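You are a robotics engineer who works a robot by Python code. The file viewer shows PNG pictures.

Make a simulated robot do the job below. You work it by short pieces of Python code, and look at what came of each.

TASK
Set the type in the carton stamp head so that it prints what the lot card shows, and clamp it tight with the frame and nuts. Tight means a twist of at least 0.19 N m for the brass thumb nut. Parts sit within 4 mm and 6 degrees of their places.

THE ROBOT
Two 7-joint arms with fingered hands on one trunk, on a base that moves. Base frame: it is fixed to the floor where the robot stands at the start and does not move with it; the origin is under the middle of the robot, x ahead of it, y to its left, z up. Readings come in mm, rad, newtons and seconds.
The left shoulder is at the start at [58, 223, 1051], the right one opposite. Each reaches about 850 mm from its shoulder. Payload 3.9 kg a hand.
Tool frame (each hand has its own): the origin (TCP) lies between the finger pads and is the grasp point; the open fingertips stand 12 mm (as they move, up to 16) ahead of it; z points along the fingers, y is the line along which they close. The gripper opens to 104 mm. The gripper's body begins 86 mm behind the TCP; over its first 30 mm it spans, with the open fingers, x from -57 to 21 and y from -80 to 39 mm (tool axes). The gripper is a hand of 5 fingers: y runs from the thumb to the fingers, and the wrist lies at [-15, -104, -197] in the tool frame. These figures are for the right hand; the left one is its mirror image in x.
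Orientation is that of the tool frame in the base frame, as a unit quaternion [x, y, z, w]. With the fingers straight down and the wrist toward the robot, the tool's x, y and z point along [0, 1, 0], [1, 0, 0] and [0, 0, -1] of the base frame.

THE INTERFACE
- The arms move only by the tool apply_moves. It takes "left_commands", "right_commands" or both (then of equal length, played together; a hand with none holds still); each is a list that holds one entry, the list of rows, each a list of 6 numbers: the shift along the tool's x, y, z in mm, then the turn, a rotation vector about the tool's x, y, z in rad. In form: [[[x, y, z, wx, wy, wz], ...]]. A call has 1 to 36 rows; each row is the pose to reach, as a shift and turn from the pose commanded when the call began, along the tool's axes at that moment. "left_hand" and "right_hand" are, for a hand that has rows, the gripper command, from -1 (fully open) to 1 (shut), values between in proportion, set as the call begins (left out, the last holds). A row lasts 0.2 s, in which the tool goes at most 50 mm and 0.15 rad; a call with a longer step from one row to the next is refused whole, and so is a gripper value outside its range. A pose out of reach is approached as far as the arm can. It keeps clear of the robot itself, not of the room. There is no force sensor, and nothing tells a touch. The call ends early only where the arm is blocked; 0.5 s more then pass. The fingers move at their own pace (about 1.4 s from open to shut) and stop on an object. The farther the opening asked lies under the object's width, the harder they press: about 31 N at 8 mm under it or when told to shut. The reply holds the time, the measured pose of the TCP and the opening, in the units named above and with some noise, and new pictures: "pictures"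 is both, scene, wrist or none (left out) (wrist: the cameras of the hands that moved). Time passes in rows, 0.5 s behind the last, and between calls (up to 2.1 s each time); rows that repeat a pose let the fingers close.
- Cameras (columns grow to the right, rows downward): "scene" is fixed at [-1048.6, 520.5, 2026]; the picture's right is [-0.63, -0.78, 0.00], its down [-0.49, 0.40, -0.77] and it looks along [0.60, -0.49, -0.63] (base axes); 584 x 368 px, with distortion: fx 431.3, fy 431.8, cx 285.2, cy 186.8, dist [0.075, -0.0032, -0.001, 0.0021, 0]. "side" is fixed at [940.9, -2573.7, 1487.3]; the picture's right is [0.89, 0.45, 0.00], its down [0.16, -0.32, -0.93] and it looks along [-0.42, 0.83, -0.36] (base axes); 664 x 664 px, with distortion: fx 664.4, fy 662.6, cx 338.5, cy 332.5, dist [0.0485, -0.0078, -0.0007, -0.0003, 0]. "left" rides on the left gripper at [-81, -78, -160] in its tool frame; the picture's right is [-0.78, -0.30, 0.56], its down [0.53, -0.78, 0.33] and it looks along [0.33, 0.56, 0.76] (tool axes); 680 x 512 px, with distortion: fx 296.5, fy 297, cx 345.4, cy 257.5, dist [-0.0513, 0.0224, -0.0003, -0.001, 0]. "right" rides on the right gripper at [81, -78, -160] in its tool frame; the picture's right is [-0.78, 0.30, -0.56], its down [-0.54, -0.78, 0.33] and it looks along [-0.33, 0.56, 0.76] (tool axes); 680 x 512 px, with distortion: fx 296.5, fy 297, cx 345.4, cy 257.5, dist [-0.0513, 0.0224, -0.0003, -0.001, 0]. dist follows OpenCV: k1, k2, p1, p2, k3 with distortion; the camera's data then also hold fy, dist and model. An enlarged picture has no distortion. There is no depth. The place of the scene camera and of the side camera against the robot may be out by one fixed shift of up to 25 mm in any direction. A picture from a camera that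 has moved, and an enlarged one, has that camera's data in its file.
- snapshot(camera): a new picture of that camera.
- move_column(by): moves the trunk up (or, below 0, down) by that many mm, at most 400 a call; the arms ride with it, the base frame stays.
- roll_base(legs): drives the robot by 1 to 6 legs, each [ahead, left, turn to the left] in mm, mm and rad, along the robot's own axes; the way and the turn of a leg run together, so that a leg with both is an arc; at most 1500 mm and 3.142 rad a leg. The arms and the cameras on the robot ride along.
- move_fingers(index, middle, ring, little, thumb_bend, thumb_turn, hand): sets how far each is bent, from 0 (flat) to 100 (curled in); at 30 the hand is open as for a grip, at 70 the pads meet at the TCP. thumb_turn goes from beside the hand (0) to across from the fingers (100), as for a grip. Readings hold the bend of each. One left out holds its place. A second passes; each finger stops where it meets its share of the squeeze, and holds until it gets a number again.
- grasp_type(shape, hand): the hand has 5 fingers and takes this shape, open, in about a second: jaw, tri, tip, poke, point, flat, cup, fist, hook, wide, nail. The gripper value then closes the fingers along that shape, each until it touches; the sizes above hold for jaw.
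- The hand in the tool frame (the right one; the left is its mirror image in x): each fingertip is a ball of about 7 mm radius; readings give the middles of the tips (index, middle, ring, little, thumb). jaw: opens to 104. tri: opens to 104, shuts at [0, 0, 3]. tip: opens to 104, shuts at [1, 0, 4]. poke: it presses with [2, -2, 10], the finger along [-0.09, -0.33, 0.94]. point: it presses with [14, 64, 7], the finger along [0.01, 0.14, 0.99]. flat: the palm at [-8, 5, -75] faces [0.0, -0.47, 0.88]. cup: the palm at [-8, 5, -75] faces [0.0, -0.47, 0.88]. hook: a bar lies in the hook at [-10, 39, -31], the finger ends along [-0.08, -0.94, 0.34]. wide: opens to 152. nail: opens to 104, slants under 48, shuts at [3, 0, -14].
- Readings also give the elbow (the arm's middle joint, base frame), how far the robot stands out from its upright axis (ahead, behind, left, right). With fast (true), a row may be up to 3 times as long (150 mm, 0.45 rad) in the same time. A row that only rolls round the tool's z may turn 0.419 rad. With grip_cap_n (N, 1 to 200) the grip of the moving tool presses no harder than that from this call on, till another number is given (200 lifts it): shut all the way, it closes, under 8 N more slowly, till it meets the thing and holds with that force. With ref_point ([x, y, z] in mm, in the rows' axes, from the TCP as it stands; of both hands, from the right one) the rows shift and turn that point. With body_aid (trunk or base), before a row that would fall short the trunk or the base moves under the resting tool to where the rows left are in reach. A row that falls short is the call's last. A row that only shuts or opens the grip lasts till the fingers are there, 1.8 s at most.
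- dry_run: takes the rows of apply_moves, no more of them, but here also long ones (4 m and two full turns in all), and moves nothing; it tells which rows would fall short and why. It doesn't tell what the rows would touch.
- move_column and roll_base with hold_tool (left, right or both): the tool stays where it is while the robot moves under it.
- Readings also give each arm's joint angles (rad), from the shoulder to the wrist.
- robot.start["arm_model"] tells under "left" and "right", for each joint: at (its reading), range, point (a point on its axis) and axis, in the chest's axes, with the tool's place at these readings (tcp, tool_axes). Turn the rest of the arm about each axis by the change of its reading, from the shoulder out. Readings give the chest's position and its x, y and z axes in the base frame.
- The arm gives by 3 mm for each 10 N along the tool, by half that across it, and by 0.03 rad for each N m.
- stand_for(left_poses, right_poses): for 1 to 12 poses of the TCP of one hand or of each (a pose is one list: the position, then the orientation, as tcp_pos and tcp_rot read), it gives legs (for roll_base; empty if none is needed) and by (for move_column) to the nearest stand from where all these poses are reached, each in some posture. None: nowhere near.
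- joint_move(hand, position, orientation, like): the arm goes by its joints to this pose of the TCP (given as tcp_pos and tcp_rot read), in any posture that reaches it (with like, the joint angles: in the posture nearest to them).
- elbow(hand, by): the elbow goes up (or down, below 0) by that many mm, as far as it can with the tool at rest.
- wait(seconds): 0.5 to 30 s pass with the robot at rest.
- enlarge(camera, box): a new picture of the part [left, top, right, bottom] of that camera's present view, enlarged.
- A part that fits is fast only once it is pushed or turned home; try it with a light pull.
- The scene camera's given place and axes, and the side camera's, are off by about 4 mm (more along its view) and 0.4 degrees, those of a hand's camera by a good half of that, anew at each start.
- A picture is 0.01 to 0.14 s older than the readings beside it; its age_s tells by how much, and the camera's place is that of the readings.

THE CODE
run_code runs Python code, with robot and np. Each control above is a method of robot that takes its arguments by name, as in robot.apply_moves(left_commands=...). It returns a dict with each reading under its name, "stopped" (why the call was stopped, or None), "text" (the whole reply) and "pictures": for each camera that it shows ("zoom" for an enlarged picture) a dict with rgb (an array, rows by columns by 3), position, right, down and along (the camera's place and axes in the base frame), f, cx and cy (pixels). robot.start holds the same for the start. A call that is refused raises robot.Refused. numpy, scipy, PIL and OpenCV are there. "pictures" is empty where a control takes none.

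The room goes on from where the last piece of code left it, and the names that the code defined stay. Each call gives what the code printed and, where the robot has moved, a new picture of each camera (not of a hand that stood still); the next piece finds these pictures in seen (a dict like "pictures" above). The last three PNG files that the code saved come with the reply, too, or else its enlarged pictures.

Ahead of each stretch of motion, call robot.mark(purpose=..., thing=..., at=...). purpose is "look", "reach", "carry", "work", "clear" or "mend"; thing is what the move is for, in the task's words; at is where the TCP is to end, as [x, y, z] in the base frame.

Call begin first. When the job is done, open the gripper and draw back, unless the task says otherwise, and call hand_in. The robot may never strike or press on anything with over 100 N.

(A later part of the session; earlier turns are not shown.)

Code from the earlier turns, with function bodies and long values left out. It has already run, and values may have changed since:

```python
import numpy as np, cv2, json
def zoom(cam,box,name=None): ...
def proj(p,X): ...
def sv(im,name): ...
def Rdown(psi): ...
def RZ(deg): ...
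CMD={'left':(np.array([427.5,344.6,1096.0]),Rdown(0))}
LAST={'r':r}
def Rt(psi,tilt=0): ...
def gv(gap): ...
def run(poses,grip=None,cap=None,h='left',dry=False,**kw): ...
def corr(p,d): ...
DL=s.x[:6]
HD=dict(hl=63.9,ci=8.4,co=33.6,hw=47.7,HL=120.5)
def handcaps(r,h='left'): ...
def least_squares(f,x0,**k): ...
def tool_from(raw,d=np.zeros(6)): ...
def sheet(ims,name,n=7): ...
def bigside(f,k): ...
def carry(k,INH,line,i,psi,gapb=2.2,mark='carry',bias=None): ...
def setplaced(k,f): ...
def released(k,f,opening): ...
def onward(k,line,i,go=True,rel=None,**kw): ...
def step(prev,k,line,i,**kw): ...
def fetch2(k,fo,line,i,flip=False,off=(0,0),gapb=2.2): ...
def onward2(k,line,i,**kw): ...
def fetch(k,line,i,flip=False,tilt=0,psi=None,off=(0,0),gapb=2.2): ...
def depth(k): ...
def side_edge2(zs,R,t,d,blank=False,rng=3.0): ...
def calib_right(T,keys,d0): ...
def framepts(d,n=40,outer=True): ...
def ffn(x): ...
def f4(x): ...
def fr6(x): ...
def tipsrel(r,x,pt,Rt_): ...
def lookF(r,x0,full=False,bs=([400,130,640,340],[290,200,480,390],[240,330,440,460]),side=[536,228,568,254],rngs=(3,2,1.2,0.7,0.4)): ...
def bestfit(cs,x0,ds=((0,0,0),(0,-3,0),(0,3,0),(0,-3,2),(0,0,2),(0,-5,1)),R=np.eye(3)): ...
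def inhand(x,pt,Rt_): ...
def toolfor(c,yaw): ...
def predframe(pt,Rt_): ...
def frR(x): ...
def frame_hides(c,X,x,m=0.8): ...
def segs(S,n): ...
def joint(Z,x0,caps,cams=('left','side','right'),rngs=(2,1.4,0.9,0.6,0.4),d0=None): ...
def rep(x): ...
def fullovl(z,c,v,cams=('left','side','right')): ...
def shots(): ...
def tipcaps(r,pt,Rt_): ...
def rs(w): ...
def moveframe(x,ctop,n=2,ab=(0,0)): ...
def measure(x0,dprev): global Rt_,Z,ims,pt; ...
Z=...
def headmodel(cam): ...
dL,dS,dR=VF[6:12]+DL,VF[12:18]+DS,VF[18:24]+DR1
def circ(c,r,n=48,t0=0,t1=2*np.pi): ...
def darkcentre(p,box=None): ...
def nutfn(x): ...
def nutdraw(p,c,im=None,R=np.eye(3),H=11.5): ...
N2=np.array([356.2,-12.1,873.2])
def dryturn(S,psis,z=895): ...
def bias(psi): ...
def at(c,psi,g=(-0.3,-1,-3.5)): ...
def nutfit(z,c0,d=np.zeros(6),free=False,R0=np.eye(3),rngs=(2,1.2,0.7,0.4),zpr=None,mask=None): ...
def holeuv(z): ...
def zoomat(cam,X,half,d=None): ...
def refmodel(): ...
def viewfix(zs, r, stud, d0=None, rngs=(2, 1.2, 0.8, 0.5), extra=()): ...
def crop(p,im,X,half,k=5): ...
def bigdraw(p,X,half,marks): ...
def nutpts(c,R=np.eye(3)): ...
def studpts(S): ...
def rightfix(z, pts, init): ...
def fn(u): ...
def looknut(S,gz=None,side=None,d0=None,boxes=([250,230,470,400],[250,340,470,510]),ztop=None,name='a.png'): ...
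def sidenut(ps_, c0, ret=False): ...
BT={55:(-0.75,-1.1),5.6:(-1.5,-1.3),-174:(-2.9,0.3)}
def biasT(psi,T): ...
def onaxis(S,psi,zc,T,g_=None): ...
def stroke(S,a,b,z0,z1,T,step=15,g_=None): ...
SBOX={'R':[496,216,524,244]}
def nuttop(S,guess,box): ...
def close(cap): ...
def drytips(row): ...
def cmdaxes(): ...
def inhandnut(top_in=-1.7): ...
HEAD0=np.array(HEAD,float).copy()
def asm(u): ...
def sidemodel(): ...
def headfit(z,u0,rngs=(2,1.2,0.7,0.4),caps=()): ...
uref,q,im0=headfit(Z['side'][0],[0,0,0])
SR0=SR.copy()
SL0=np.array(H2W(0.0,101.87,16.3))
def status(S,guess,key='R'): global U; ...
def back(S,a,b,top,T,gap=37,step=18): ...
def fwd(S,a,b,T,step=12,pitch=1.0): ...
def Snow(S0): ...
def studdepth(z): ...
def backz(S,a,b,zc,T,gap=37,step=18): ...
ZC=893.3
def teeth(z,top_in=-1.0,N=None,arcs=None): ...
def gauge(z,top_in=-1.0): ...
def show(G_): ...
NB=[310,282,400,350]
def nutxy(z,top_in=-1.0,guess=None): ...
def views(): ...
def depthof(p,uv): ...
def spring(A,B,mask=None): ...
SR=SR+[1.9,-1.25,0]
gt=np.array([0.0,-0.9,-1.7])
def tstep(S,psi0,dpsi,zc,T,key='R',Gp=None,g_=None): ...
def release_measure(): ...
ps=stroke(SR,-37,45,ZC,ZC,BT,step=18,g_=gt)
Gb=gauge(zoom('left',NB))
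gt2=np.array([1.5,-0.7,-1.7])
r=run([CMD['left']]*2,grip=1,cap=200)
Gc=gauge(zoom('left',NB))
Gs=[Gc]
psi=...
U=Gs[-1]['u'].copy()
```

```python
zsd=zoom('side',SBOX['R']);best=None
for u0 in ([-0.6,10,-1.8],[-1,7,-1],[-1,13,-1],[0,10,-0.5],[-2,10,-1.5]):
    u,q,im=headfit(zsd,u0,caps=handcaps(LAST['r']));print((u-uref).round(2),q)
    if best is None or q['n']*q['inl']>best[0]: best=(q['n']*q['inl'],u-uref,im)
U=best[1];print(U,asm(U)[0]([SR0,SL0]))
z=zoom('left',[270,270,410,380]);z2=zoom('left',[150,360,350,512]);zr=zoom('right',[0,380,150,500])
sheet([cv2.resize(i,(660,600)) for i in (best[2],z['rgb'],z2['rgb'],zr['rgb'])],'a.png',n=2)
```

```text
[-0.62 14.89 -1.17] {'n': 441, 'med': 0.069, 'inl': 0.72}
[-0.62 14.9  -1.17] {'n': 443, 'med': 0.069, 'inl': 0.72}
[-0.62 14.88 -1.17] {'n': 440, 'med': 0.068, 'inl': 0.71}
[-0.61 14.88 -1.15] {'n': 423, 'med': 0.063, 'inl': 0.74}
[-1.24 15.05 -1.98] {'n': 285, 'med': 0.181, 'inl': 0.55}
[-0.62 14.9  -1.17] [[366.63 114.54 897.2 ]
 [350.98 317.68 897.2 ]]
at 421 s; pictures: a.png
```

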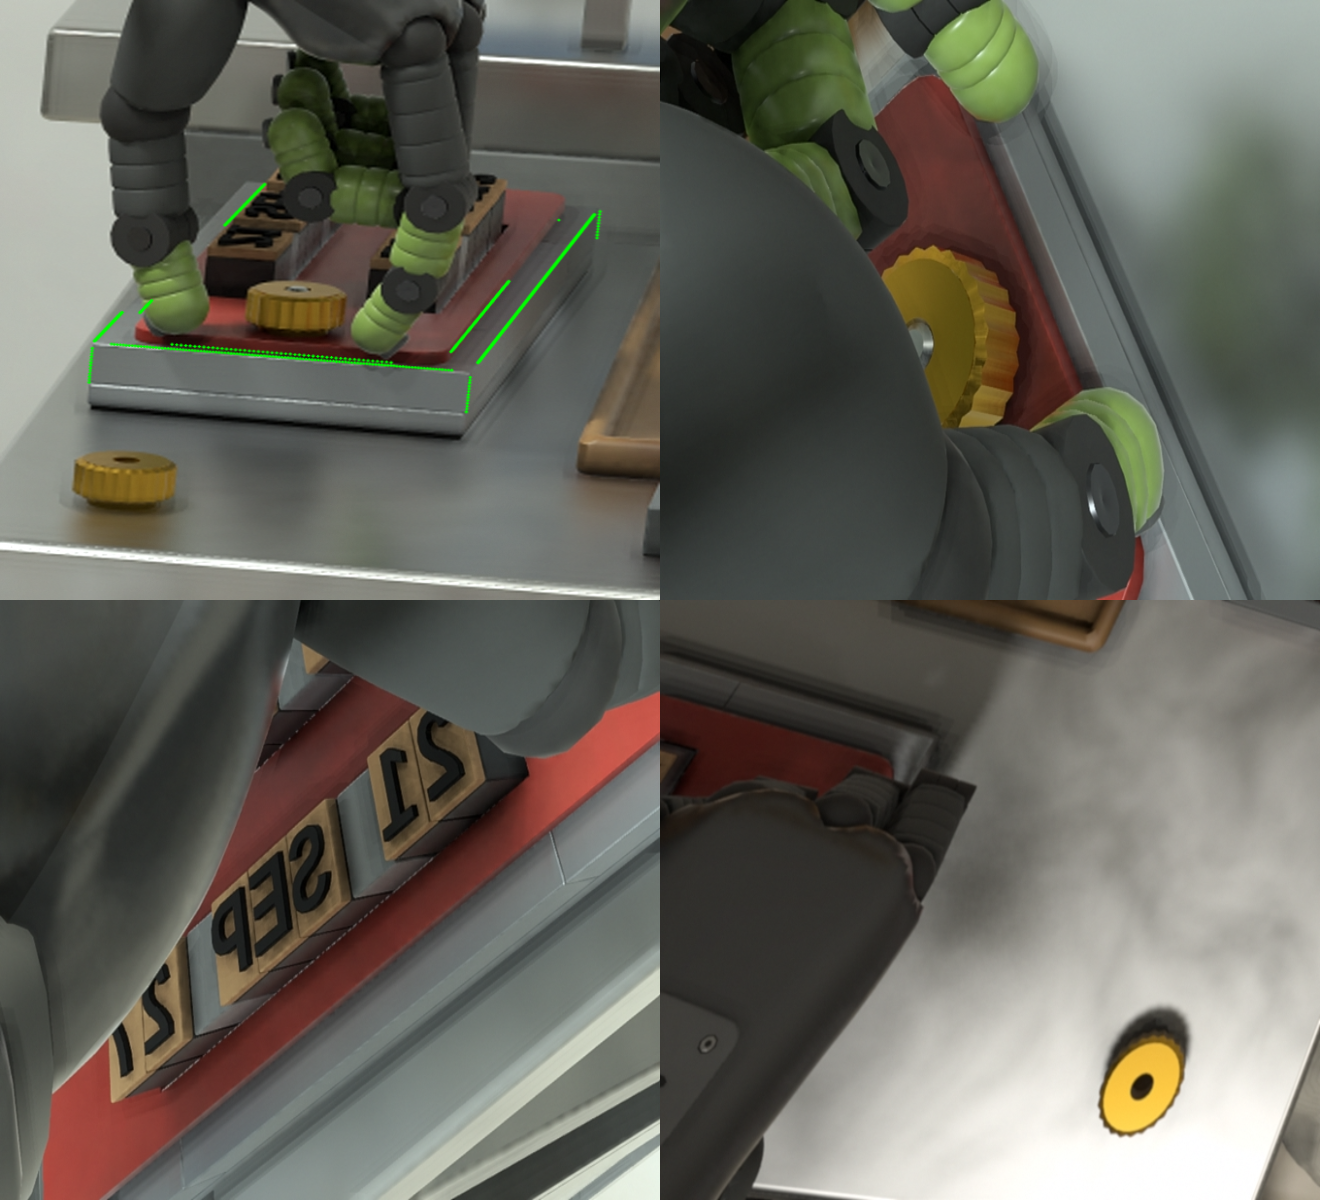

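```python
robot.mark(purpose='mend',thing='stamp head',at=[369.3,99.8,896])
SR=Snow(SR0)+[0.2,0,0];g=np.array([-0.5,-1.0,-1.7])
p0,R0=CMD['left'];p1,R1=onaxis(SR,-3,ZC+0.3,BT)
print(p1-p0)
r=run([(p0+[-1.5,2,0.5],R0),(p0+(p1-p0)*0.55+[-1,0,0.3],R0),(p1,R1)])
Gb=gauge(zoom('left',NB),top_in=-0.7);print(show(Gb))
sheet([cv2.resize(Gb['im'],(660,500)),cv2.resize(Gb['W'],(660,500))],'a.png',n=2)
```

```text
[-0.97 23.34  0.3 ]
t 421.7 tcp [368.9 116.7 896.9] err [-0.47  0.47  3.3 ] deg [-0.   -0.16  0.  ] gap 37.4 elb [270.4, 416.3, 1214.9]  
{'ph': 10.9, 'amp': 16.6, 'tip': 0.65, 'ih': array([-0.08, -0.59, -0.7 ]), 'fit': {'n': 109, 'med': 0.038, 'inl': 0.98}}
at 422 s; pictures: scene, left, side, a.png
```

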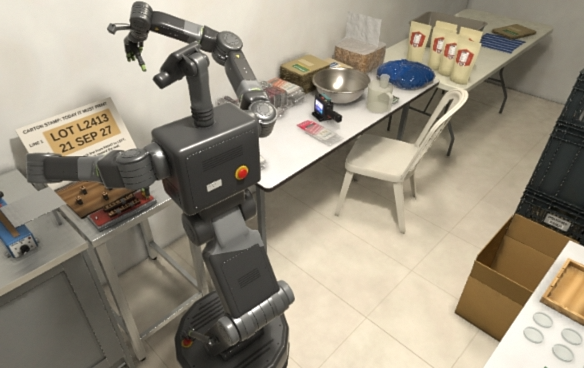

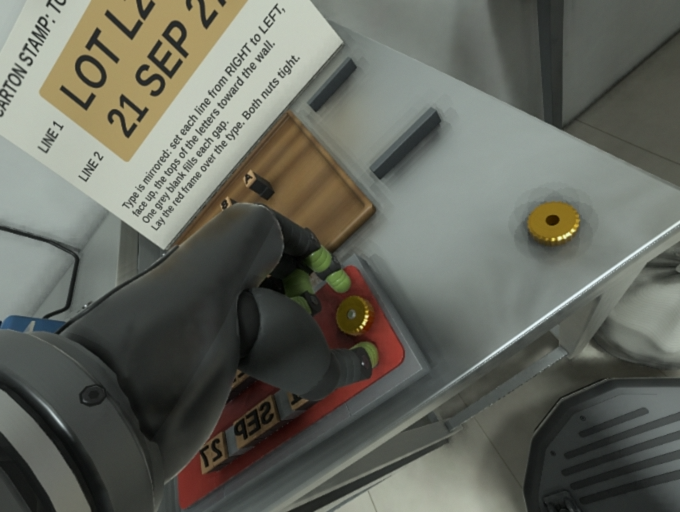

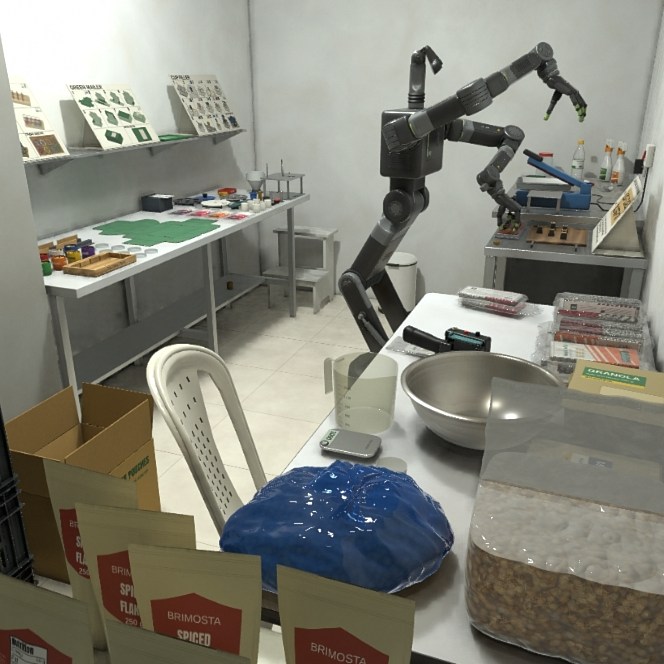

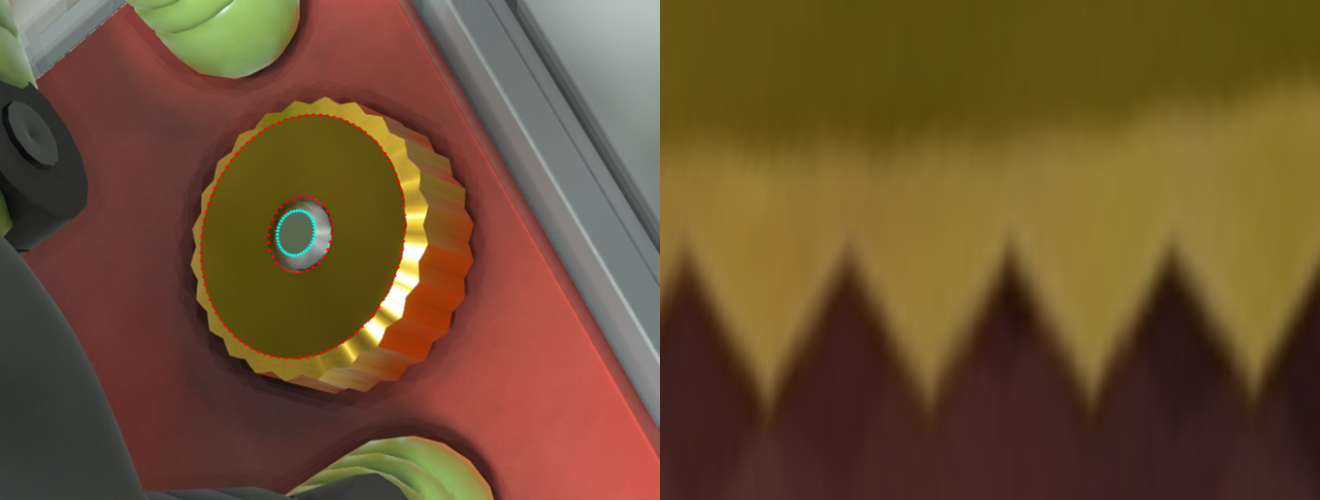

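```python
ps=stroke(SR,-3,75,ZC+0.3,ZC,BT,step=18);print(run(ps,dry=True));r=run(ps)
Gb=gauge(zoom('left',NB));print(show(Gb))
r=run([CMD['left']],grip=1,cap=20)
p0,R0=CMD['left'];dv=np.r_[(SR0-Snow(SR0))[:2],0];dv=dv*(1+2.5/np.linalg.norm(dv));print(dv)
ps=[(p0+dv*f,R0) for f in (0.1,0.3,0.55,0.8,0.95,1.0)];print(run(ps,dry=True));r=run(ps)
Gd=gauge(zoom('left',NB));print(show(Gd))
zsd=zoom('side',SBOX['R']);best=None
for u0 in ([0,0,0],[0,3,0],[0,6,-0.5],[0,10,-1]):
    u,q,im=headfit(zsd,u0,caps=handcaps(LAST['r']))
    if best is None or q['n']*q['inl']>best[0]: best=(q['n']*q['inl'],u-uref,im)
U=best[1];print(U,asm(U)[0]([SR0,SL0])-[SR0,SL0])
sheet([cv2.resize(i,(660,600)) for i in (best[2],Gd['im'])],'a.png',n=2)
```

```text
every row is in reach
t 423.6 tcp [366. 116. 895.] err [-1.2  -0.64  1.7 ] deg [-0.23  0.03  0.18] gap 37.4 elb [307.4, 314.9, 1164.9]  
{'ph': 11.0, 'amp': 18.9, 'tip': 0.63, 'ih': array([-0.95, -0.49, -1.  ]), 'fit': {'n': 101, 'med': 0.046, 'inl': 0.99}}
t 425.4 tcp [365.8 115.7 894.9] err [-1.4  -0.94  1.6 ] deg [0.01 0.11 0.18] gap 20.5 elb [307.4, 314.9, 1164.9]  
[  3.15 -17.18   0.  ]
every row is in reach
t 427.1 tcp [370.2 100.4 896.1] err [-0.15  0.94  2.8 ] deg [ 0.23 -0.03  0.41] gap 22.2 elb [315.6, 292.7, 1171.3]  
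{'ph': 11.64, 'amp': 17.8, 'tip': 0.69, 'ih': array([-2.21,  2.56, -0.99]), 'fit': {'n': 100, 'med': 0.045, 'inl': 0.96}}
[ 0.21  2.77 -0.23] [[-0.19  2.73  0.  ]
 [ 0.61  2.81  0.  ]]
at 427 s; pictures: scene, left, side, a.png
```

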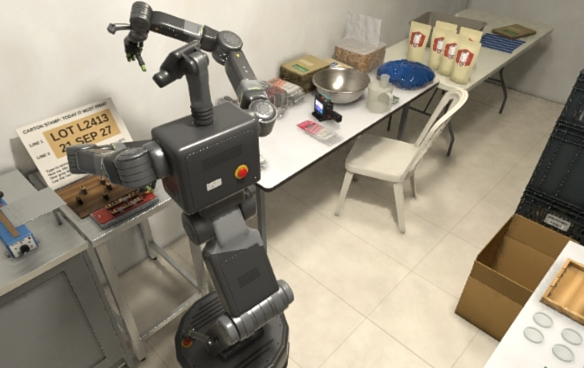

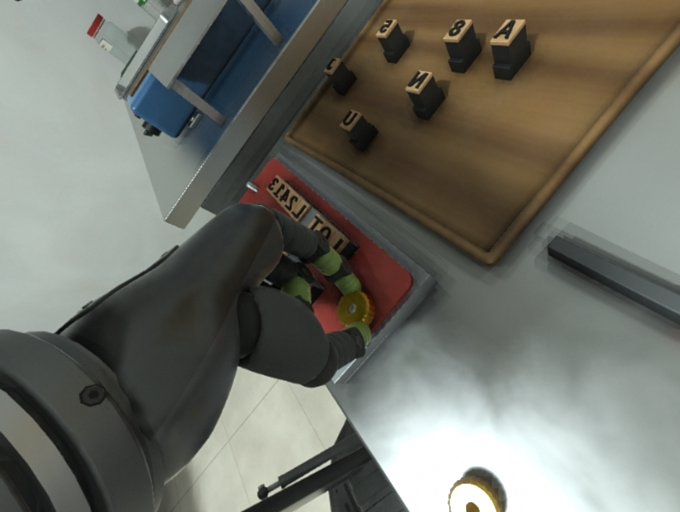

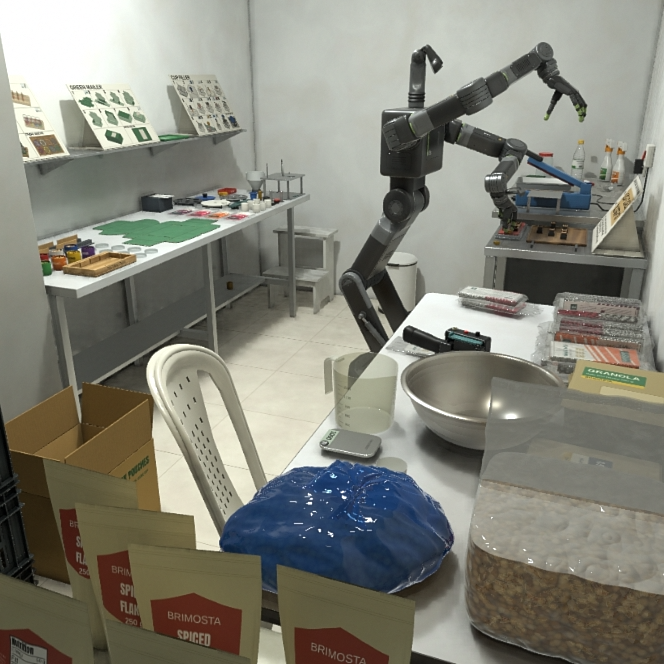

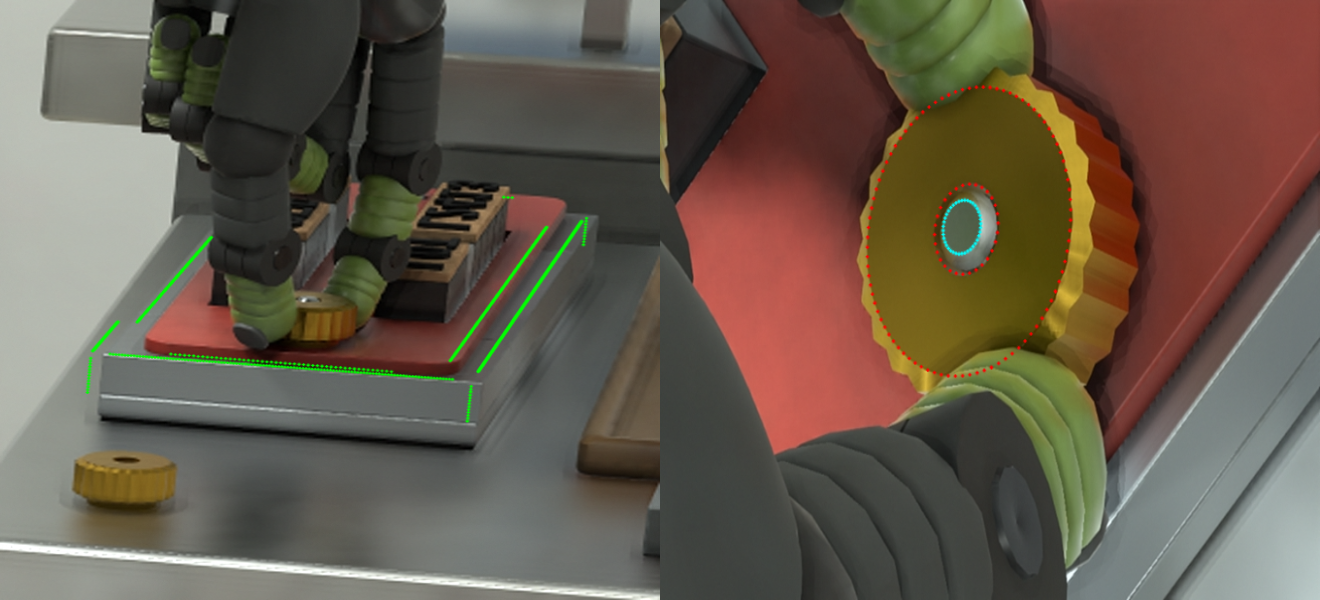

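```python
def headsearch(zsd,c,span=((-2,0,2),(-3,0,3),(-1,0,1))):
    best=None;caps=handcaps(LAST['r'])
    for dx in span[0]:
      for dy in span[1]:
        for dw in span[2]:
            u,q,im=headfit(zsd,np.array(c)+uref+[dx,dy,dw],caps=caps,rngs=(1.5,0.8,0.4))
            if best is None or q['n']*q['inl']>best[0]: best=(q['n']*q['inl'],u-uref,im,q)
    return best[1:]
U,im,q=headsearch(zsd,[2,2,0.5]);print(U,q,asm(U)[0]([SR0,SL0])-[SR0,SL0]);sv(im,'a.png')
```

```text
[ 0.21  2.78 -0.23] {'n': 389, 'med': 0.033, 'inl': 0.89} [[-0.19  2.74  0.  ]
 [ 0.61  2.82  0.  ]]
at 427 s; pictures: a.png
```

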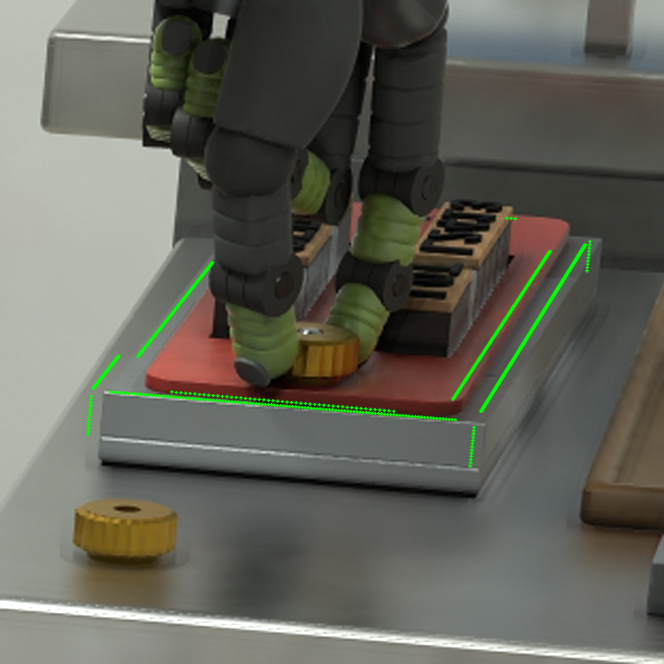

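```python
p=corr(zsd,dS);hw,HL=HD['hw'],HD['HL']
C0=np.array([[-hw,-HL,0],[hw,-HL,0],[hw,HL,0]])@RZ(HEAD0[3]).T+HEAD0[:3]
s=least_squares(lambda u:(proj(p,asm(u)[0](C0))-[[104,391],[487,424],[602,239]]).ravel(),[0,0,0]);print(s.x,s.fun)
u,q,im=headfit(zsd,s.x,caps=handcaps(LAST['r']),rngs=(0.8,0.5,0.4));print(u-uref,q)
print(zsd['f'],zsd['cx'],zsd['cy'],zsd['position'],Z['side'][0]['cx'],Z['side'][0]['position'])
sv(im,'a.png')
```

```text
[ 3.6   1.2  -0.43] [-0.32  1.35  0.11 -0.43  0.22 -1.1 ]
[ 3.44  2.93 -0.27] {'n': 438, 'med': 0.079, 'inl': 0.74}
10509.4 -2369.4 1949.8 [  940.9 -2573.7  1487.3] -2369.4 [  940.9 -2573.7  1487.3]
at 427 s; pictures: a.png
```

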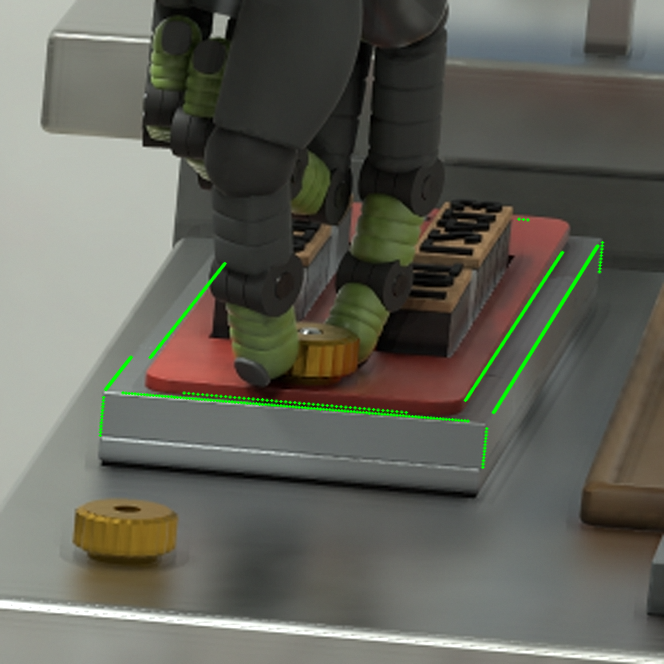

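```python
U=u-uref;p0,R0=CMD['left'];dv=np.array([-1.4,-3.0,0])
r=run([(p0+dv*0.5,R0),(p0+dv,R0)])
robot.mark(purpose='clear',thing='brass thumb nut (right)',at=[369,97,920])
p0,R0=CMD['left'];back_=np.array([0.6,3.0,0])
r=run([(p0+back_*0.7,R0),(p0+back_,R0),(p0+back_+[0,0,2],R0),(p0+back_+[0,0,10],R0),(p0+back_+[0,-3,22],R0)],grip=gv(42))
zsd=zoom('side',SBOX['R']);u,q,im=headfit(zsd,U+uref+[-0.5,-2.5,0],caps=handcaps(LAST['r']),rngs=(1.2,0.8,0.5,0.4));U=u-uref;print(U,q,asm(U)[0]([SR0,SL0])-[SR0,SL0])
z=zoom('left',[325,290,415,358]);pt,Rt_=tool_from(z);Gr=gauge(z,top_in=pt[2]-896.55);print(show(Gr))
sheet([cv2.resize(i,(660,600)) for i in (im,Gr['im'])],'a.png',n=2)
```

```text
t 427.9 tcp [369.1  96.9 895.8] err [0.15 0.44 2.5 ] deg [ 0.1  -0.13  0.18] gap 22.4 elb [321.5, 288.1, 1188.4]  
t 429.5 tcp [368.7  95.6 916.6] err [-0.85 -0.86  1.3 ] deg [-0.1   0.13  0.18] gap 44.0 elb [323.6, 288.0, 1204.0]  
[ 3.34  0.41 -0.49] {'n': 467, 'med': 0.08, 'inl': 0.75} [[2.48 0.33 0.  ]
 [4.21 0.5  0.  ]]
{'ph': 11.58, 'amp': 18.6, 'tip': 0.62, 'ih': array([-2.27,  5.38, 21.1 ]), 'fit': {'n': 103, 'med': 0.059, 'inl': 0.92}}
at 429 s; pictures: scene, left, side, a.png
```

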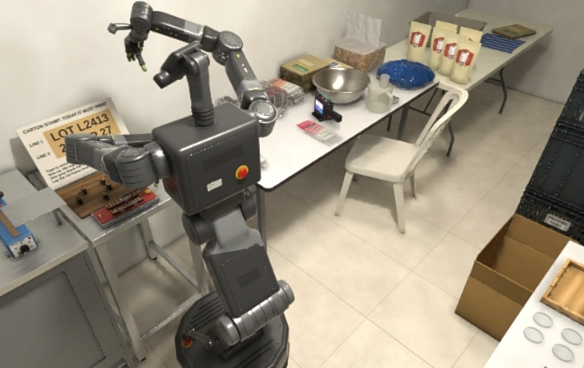

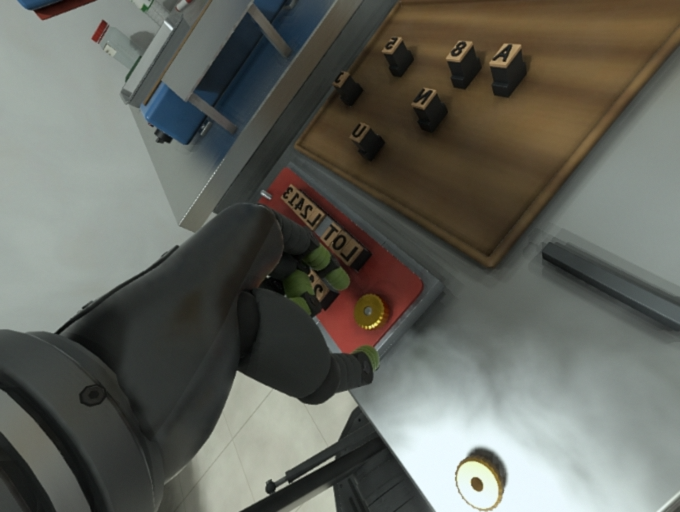

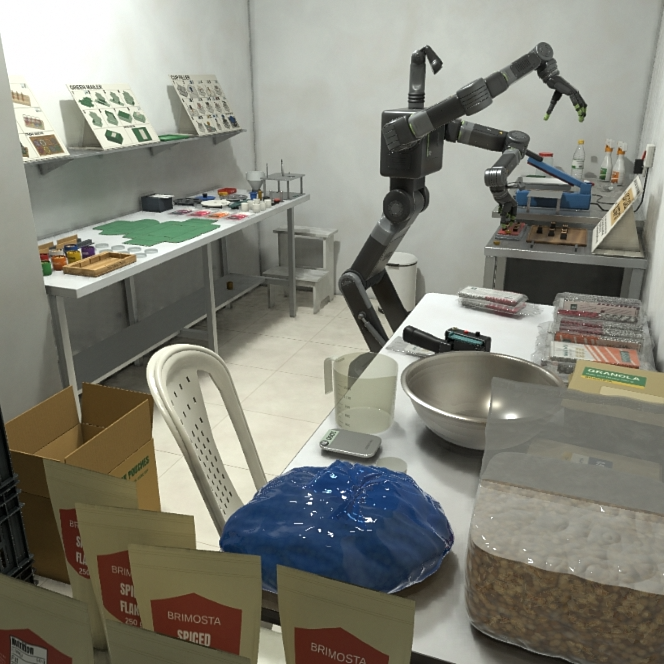

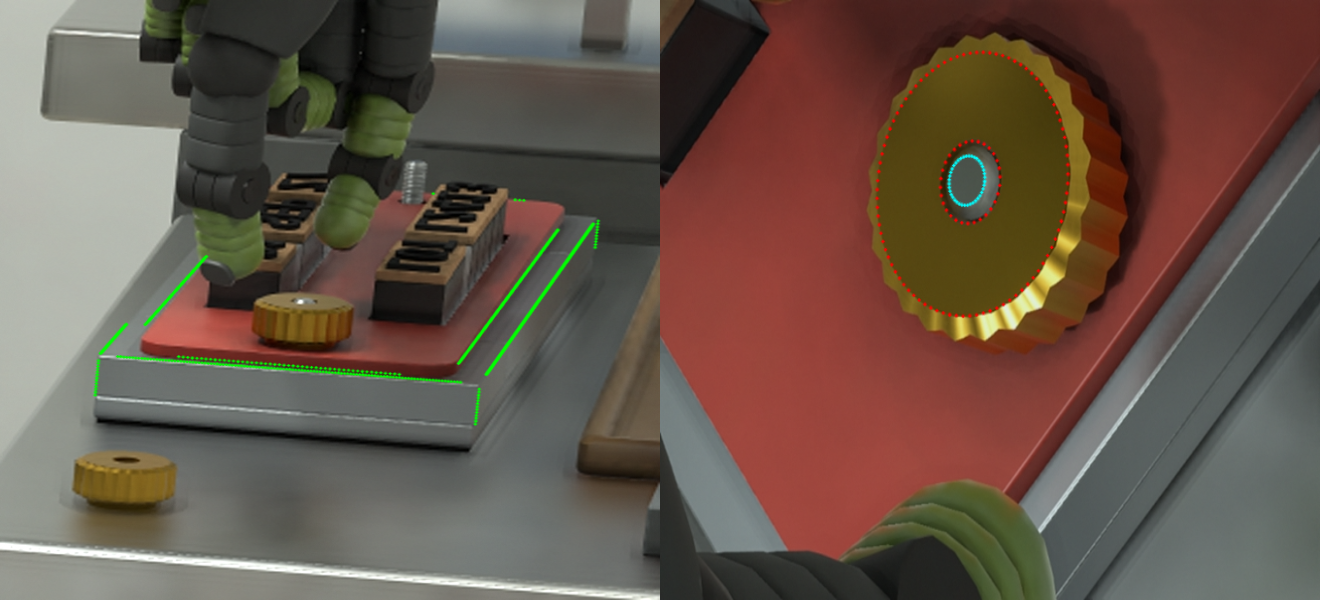

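```python
import inspect
a=robot.snapshot(camera='left')['pictures']['left'];b=robot.snapshot(camera='scene')['pictures']['scene']
sv(a['rgb'],'a.png');sv(cv2.resize(b['rgb'],None,fx=2,fy=2),'b.png')
zs=zoom('side',[470,190,560,280]);sv(zs['rgb'],'c.png')
print(proj(corr(a,DL),np.array([N2])))
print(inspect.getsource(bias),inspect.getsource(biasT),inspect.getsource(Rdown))
```

```text
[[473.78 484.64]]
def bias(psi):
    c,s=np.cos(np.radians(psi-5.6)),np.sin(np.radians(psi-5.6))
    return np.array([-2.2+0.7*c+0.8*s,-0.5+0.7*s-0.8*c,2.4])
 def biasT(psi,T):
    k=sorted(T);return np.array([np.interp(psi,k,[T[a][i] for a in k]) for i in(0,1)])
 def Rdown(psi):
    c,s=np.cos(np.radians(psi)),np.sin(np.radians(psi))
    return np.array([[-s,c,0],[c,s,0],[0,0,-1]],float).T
at 429 s; pictures: a.png, b.png, c.png
```

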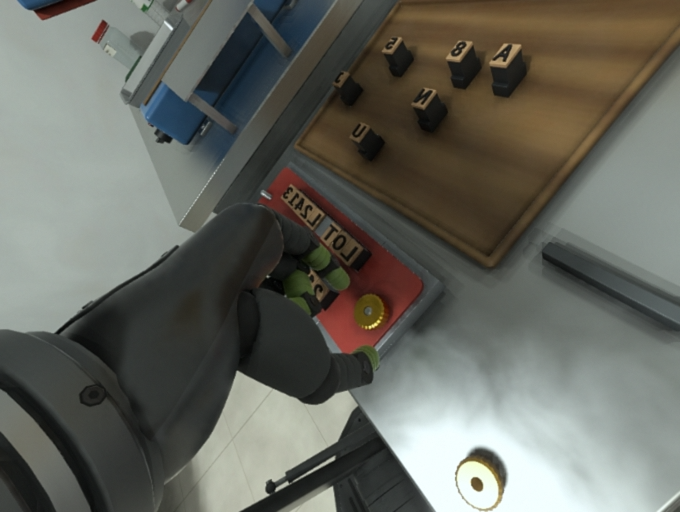

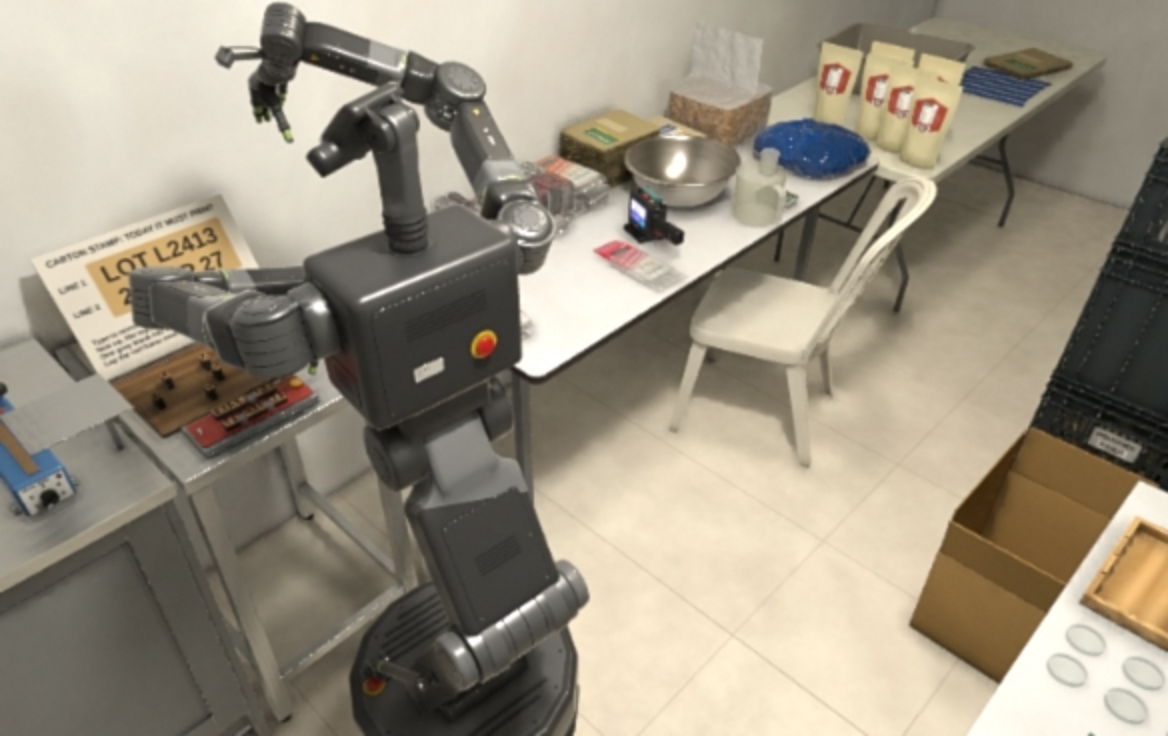

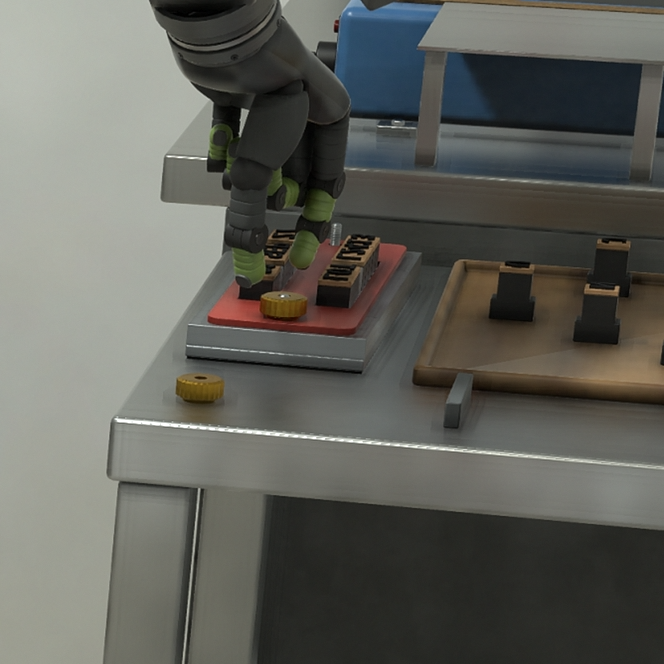

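```python
z=zoom('left',[420,430,529,512]);x,q,im=nutfit(z,N2+[2,0,0],rngs=(3,2,1,0.5),zpr=(873.2,0.1));print(x,q);
ps_=corr(zs,dS)
sheet([cv2.resize(im,(660,660)),bigdraw(ps_,N2,60,[(nutpts(N2),(255,0,0))])],'a.png',n=2)
import glob
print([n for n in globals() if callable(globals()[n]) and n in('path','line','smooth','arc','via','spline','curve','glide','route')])
for psi in (25,40,55):
    print(psi,run([at(N2+[0,0,20],psi,(-0.5,-1,-1.8)),at(N2,psi,(-0.5,-1,-1.8))],dry=True))
```

```text
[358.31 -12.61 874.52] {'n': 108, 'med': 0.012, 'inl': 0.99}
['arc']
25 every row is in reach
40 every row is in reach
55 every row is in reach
at 429 s; pictures: scene, side, a.png
```

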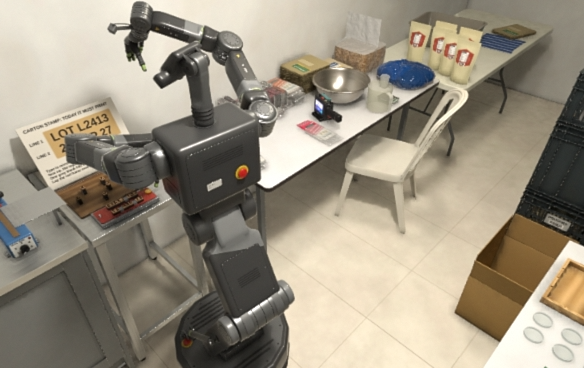

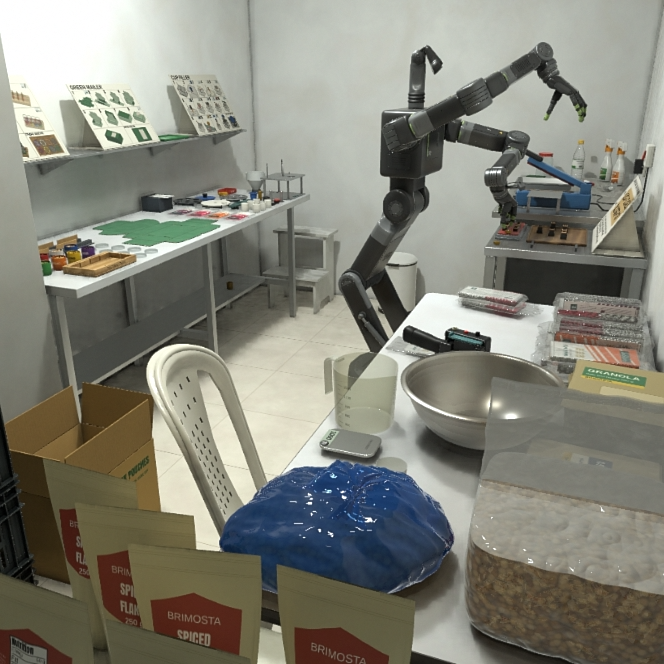

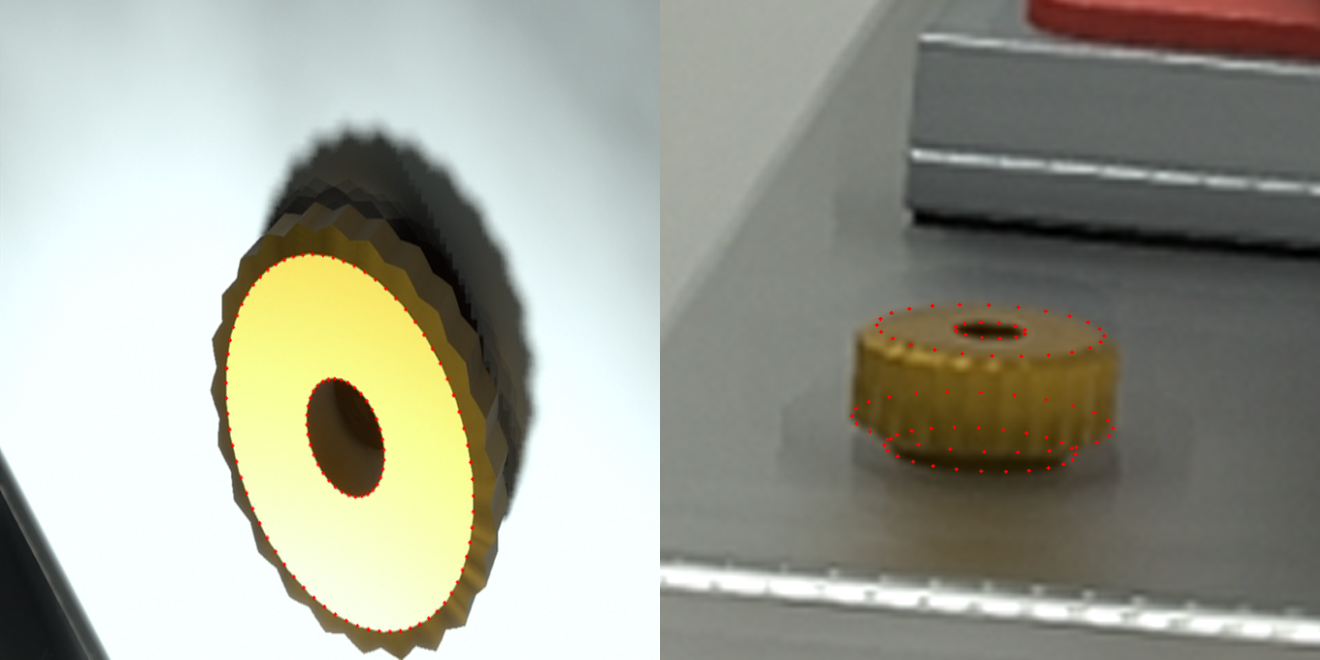

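```python
G2=(-0.5,-1,-1.8);PSI2=30
pe,Re=at(N2+[0,0,20],PSI2,G2);p0,R0=CMD['left']
robot.mark(purpose='reach',thing='second brass thumb nut',at=[float(v) for v in at(N2,PSI2,G2)[0]])
ts=[0.07,0.22,0.40,0.58,0.76,0.92,1.0];ps=[]
for t in ts:
    p=p0+(pe-p0)*t;p[2]=p0[2]+3*np.sin(np.pi*min(t/0.6,1))+(pe[2]-p0[2])*max(0,(t-0.45)/0.55)**1.3
    ps.append((p,Rt(75+(PSI2-75)*t)))
print([p.round(0).tolist() for p,_ in ps]);assert run(ps,dry=True).startswith('every')
r=run(ps,grip=gv(42))
z=zoomat('left',N2,45,d=DL);x,q,im=nutfit(z,N2,rngs=(3,2,1,0.5),zpr=(873.2,0.1));pt,Rt_=tool_from(z)
print(x,q,'in tool',(x-pt)@Rt_,'tool-CMD',pt-CMD['left'][0]);sv(im,'a.png')
```

```text
[[369.0, 89.0, 916.0], [367.0, 73.0, 918.0], [365.0, 54.0, 918.0], [363.0, 35.0, 912.0], [361.0, 15.0, 903.0], [359.0, -2.0, 894.0], [358.0, -10.0, 889.0]]
t 432.1 tcp [358.7  -9.8 891.2] err [0.65 0.43 2.2 ] deg [-0.02 -0.26  0.16] gap 44.0 elb [336.6, 212.9, 1217.2]  
[356.18 -13.11 875.2 ] {'n': 100, 'med': 0.02, 'inl': 0.98} in tool [-1.11 -1.31 17.36] tool-CMD [-1.36 -1.27  3.56]
at 432 s; pictures: scene, left, side, a.png
```

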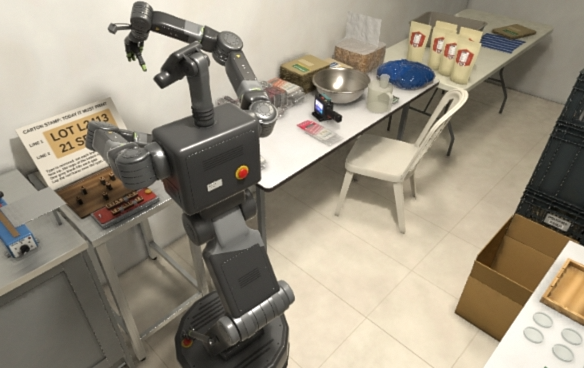

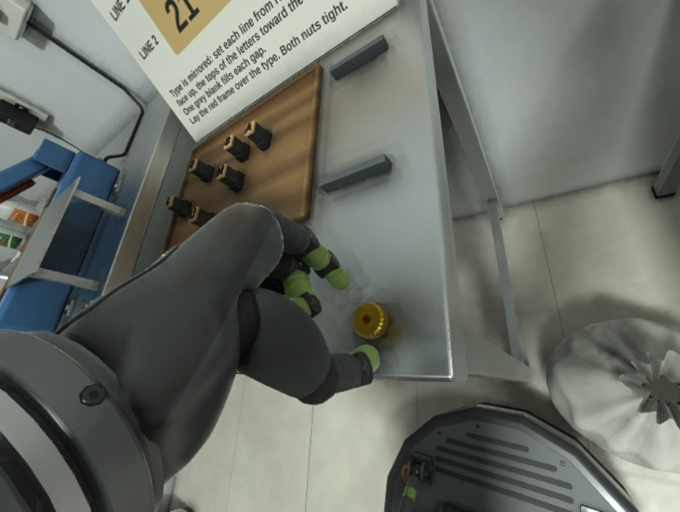

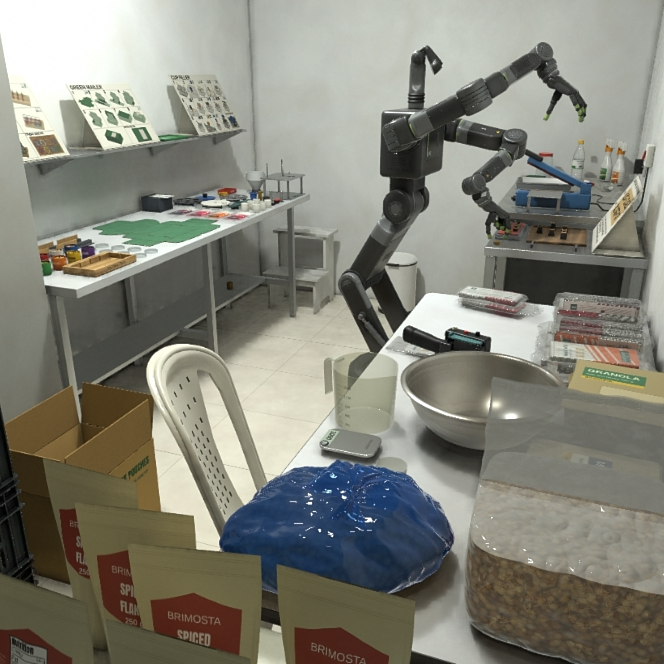

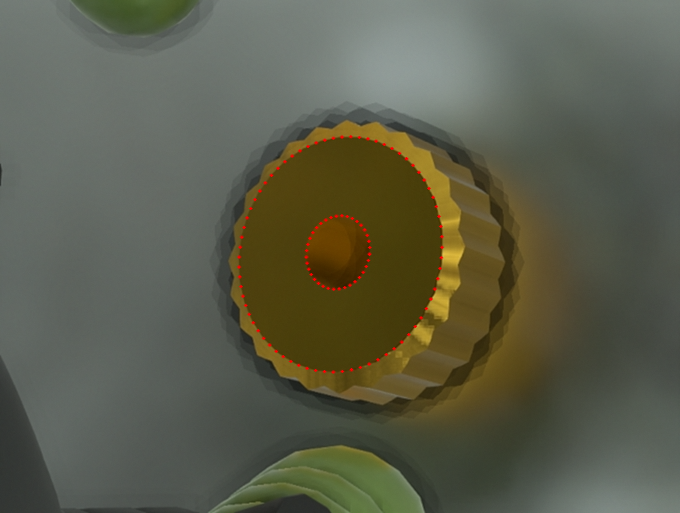

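```python
p0,R0=CMD['left'];sh=R0@np.array([-0.2,0,0])
r=run([(p0+sh*0.5+[0,0,-10],R0),(p0+sh+[0,0,-17.5],R0),(p0+sh+[0,0,-20],R0)],grip=gv(36))
r=close(10)
z=zoom('left',NB);pt,Rt_=tool_from(z);x,q,im=nutfit(z,pt+Rt_@g,free=True,rngs=(2.5,1.5,0.8,0.4));print(x,q,(x[:3]-pt)@Rt_,r['left_fingertips'])
print(inhandnut(-1.8)[0])
zsd=zoom('side',[484,226,506,248]);sheet([cv2.resize(im,(660,500)),cv2.resize(zsd['rgb'],(660,660))[80:580]],'a.png',n=2)
```

```text
t 433.1 tcp [358.5 -10.1 871.9] err [0.35 0.3  2.9 ] deg [-0.02 -0.26  0.16] gap 35.4 elb [326.5, 217.4, 1196.6]  
t 433.8 tcp [356.9 -11.8 872.8] err [-1.25 -1.4   3.8 ] deg [-0.06 -0.1  -0.  ] gap 23.6 elb [326.5, 217.4, 1196.6]  
[356.65 -12.63 874.08   0.34  -0.29] {'n': 98, 'med': 0.029, 'inl': 1.0} [-0.13 -0.64 -1.51] [[0.9, 18.5, 4.2], [8.3, -4.3, -47.2], [25.4, -6.5, -55.2], [36.1, -8.5, -62.0], [-0.2, -18.7, 2.9]]
[-0.27 -0.77 -1.8 ]
at 434 s; pictures: scene, left, side, a.png
```

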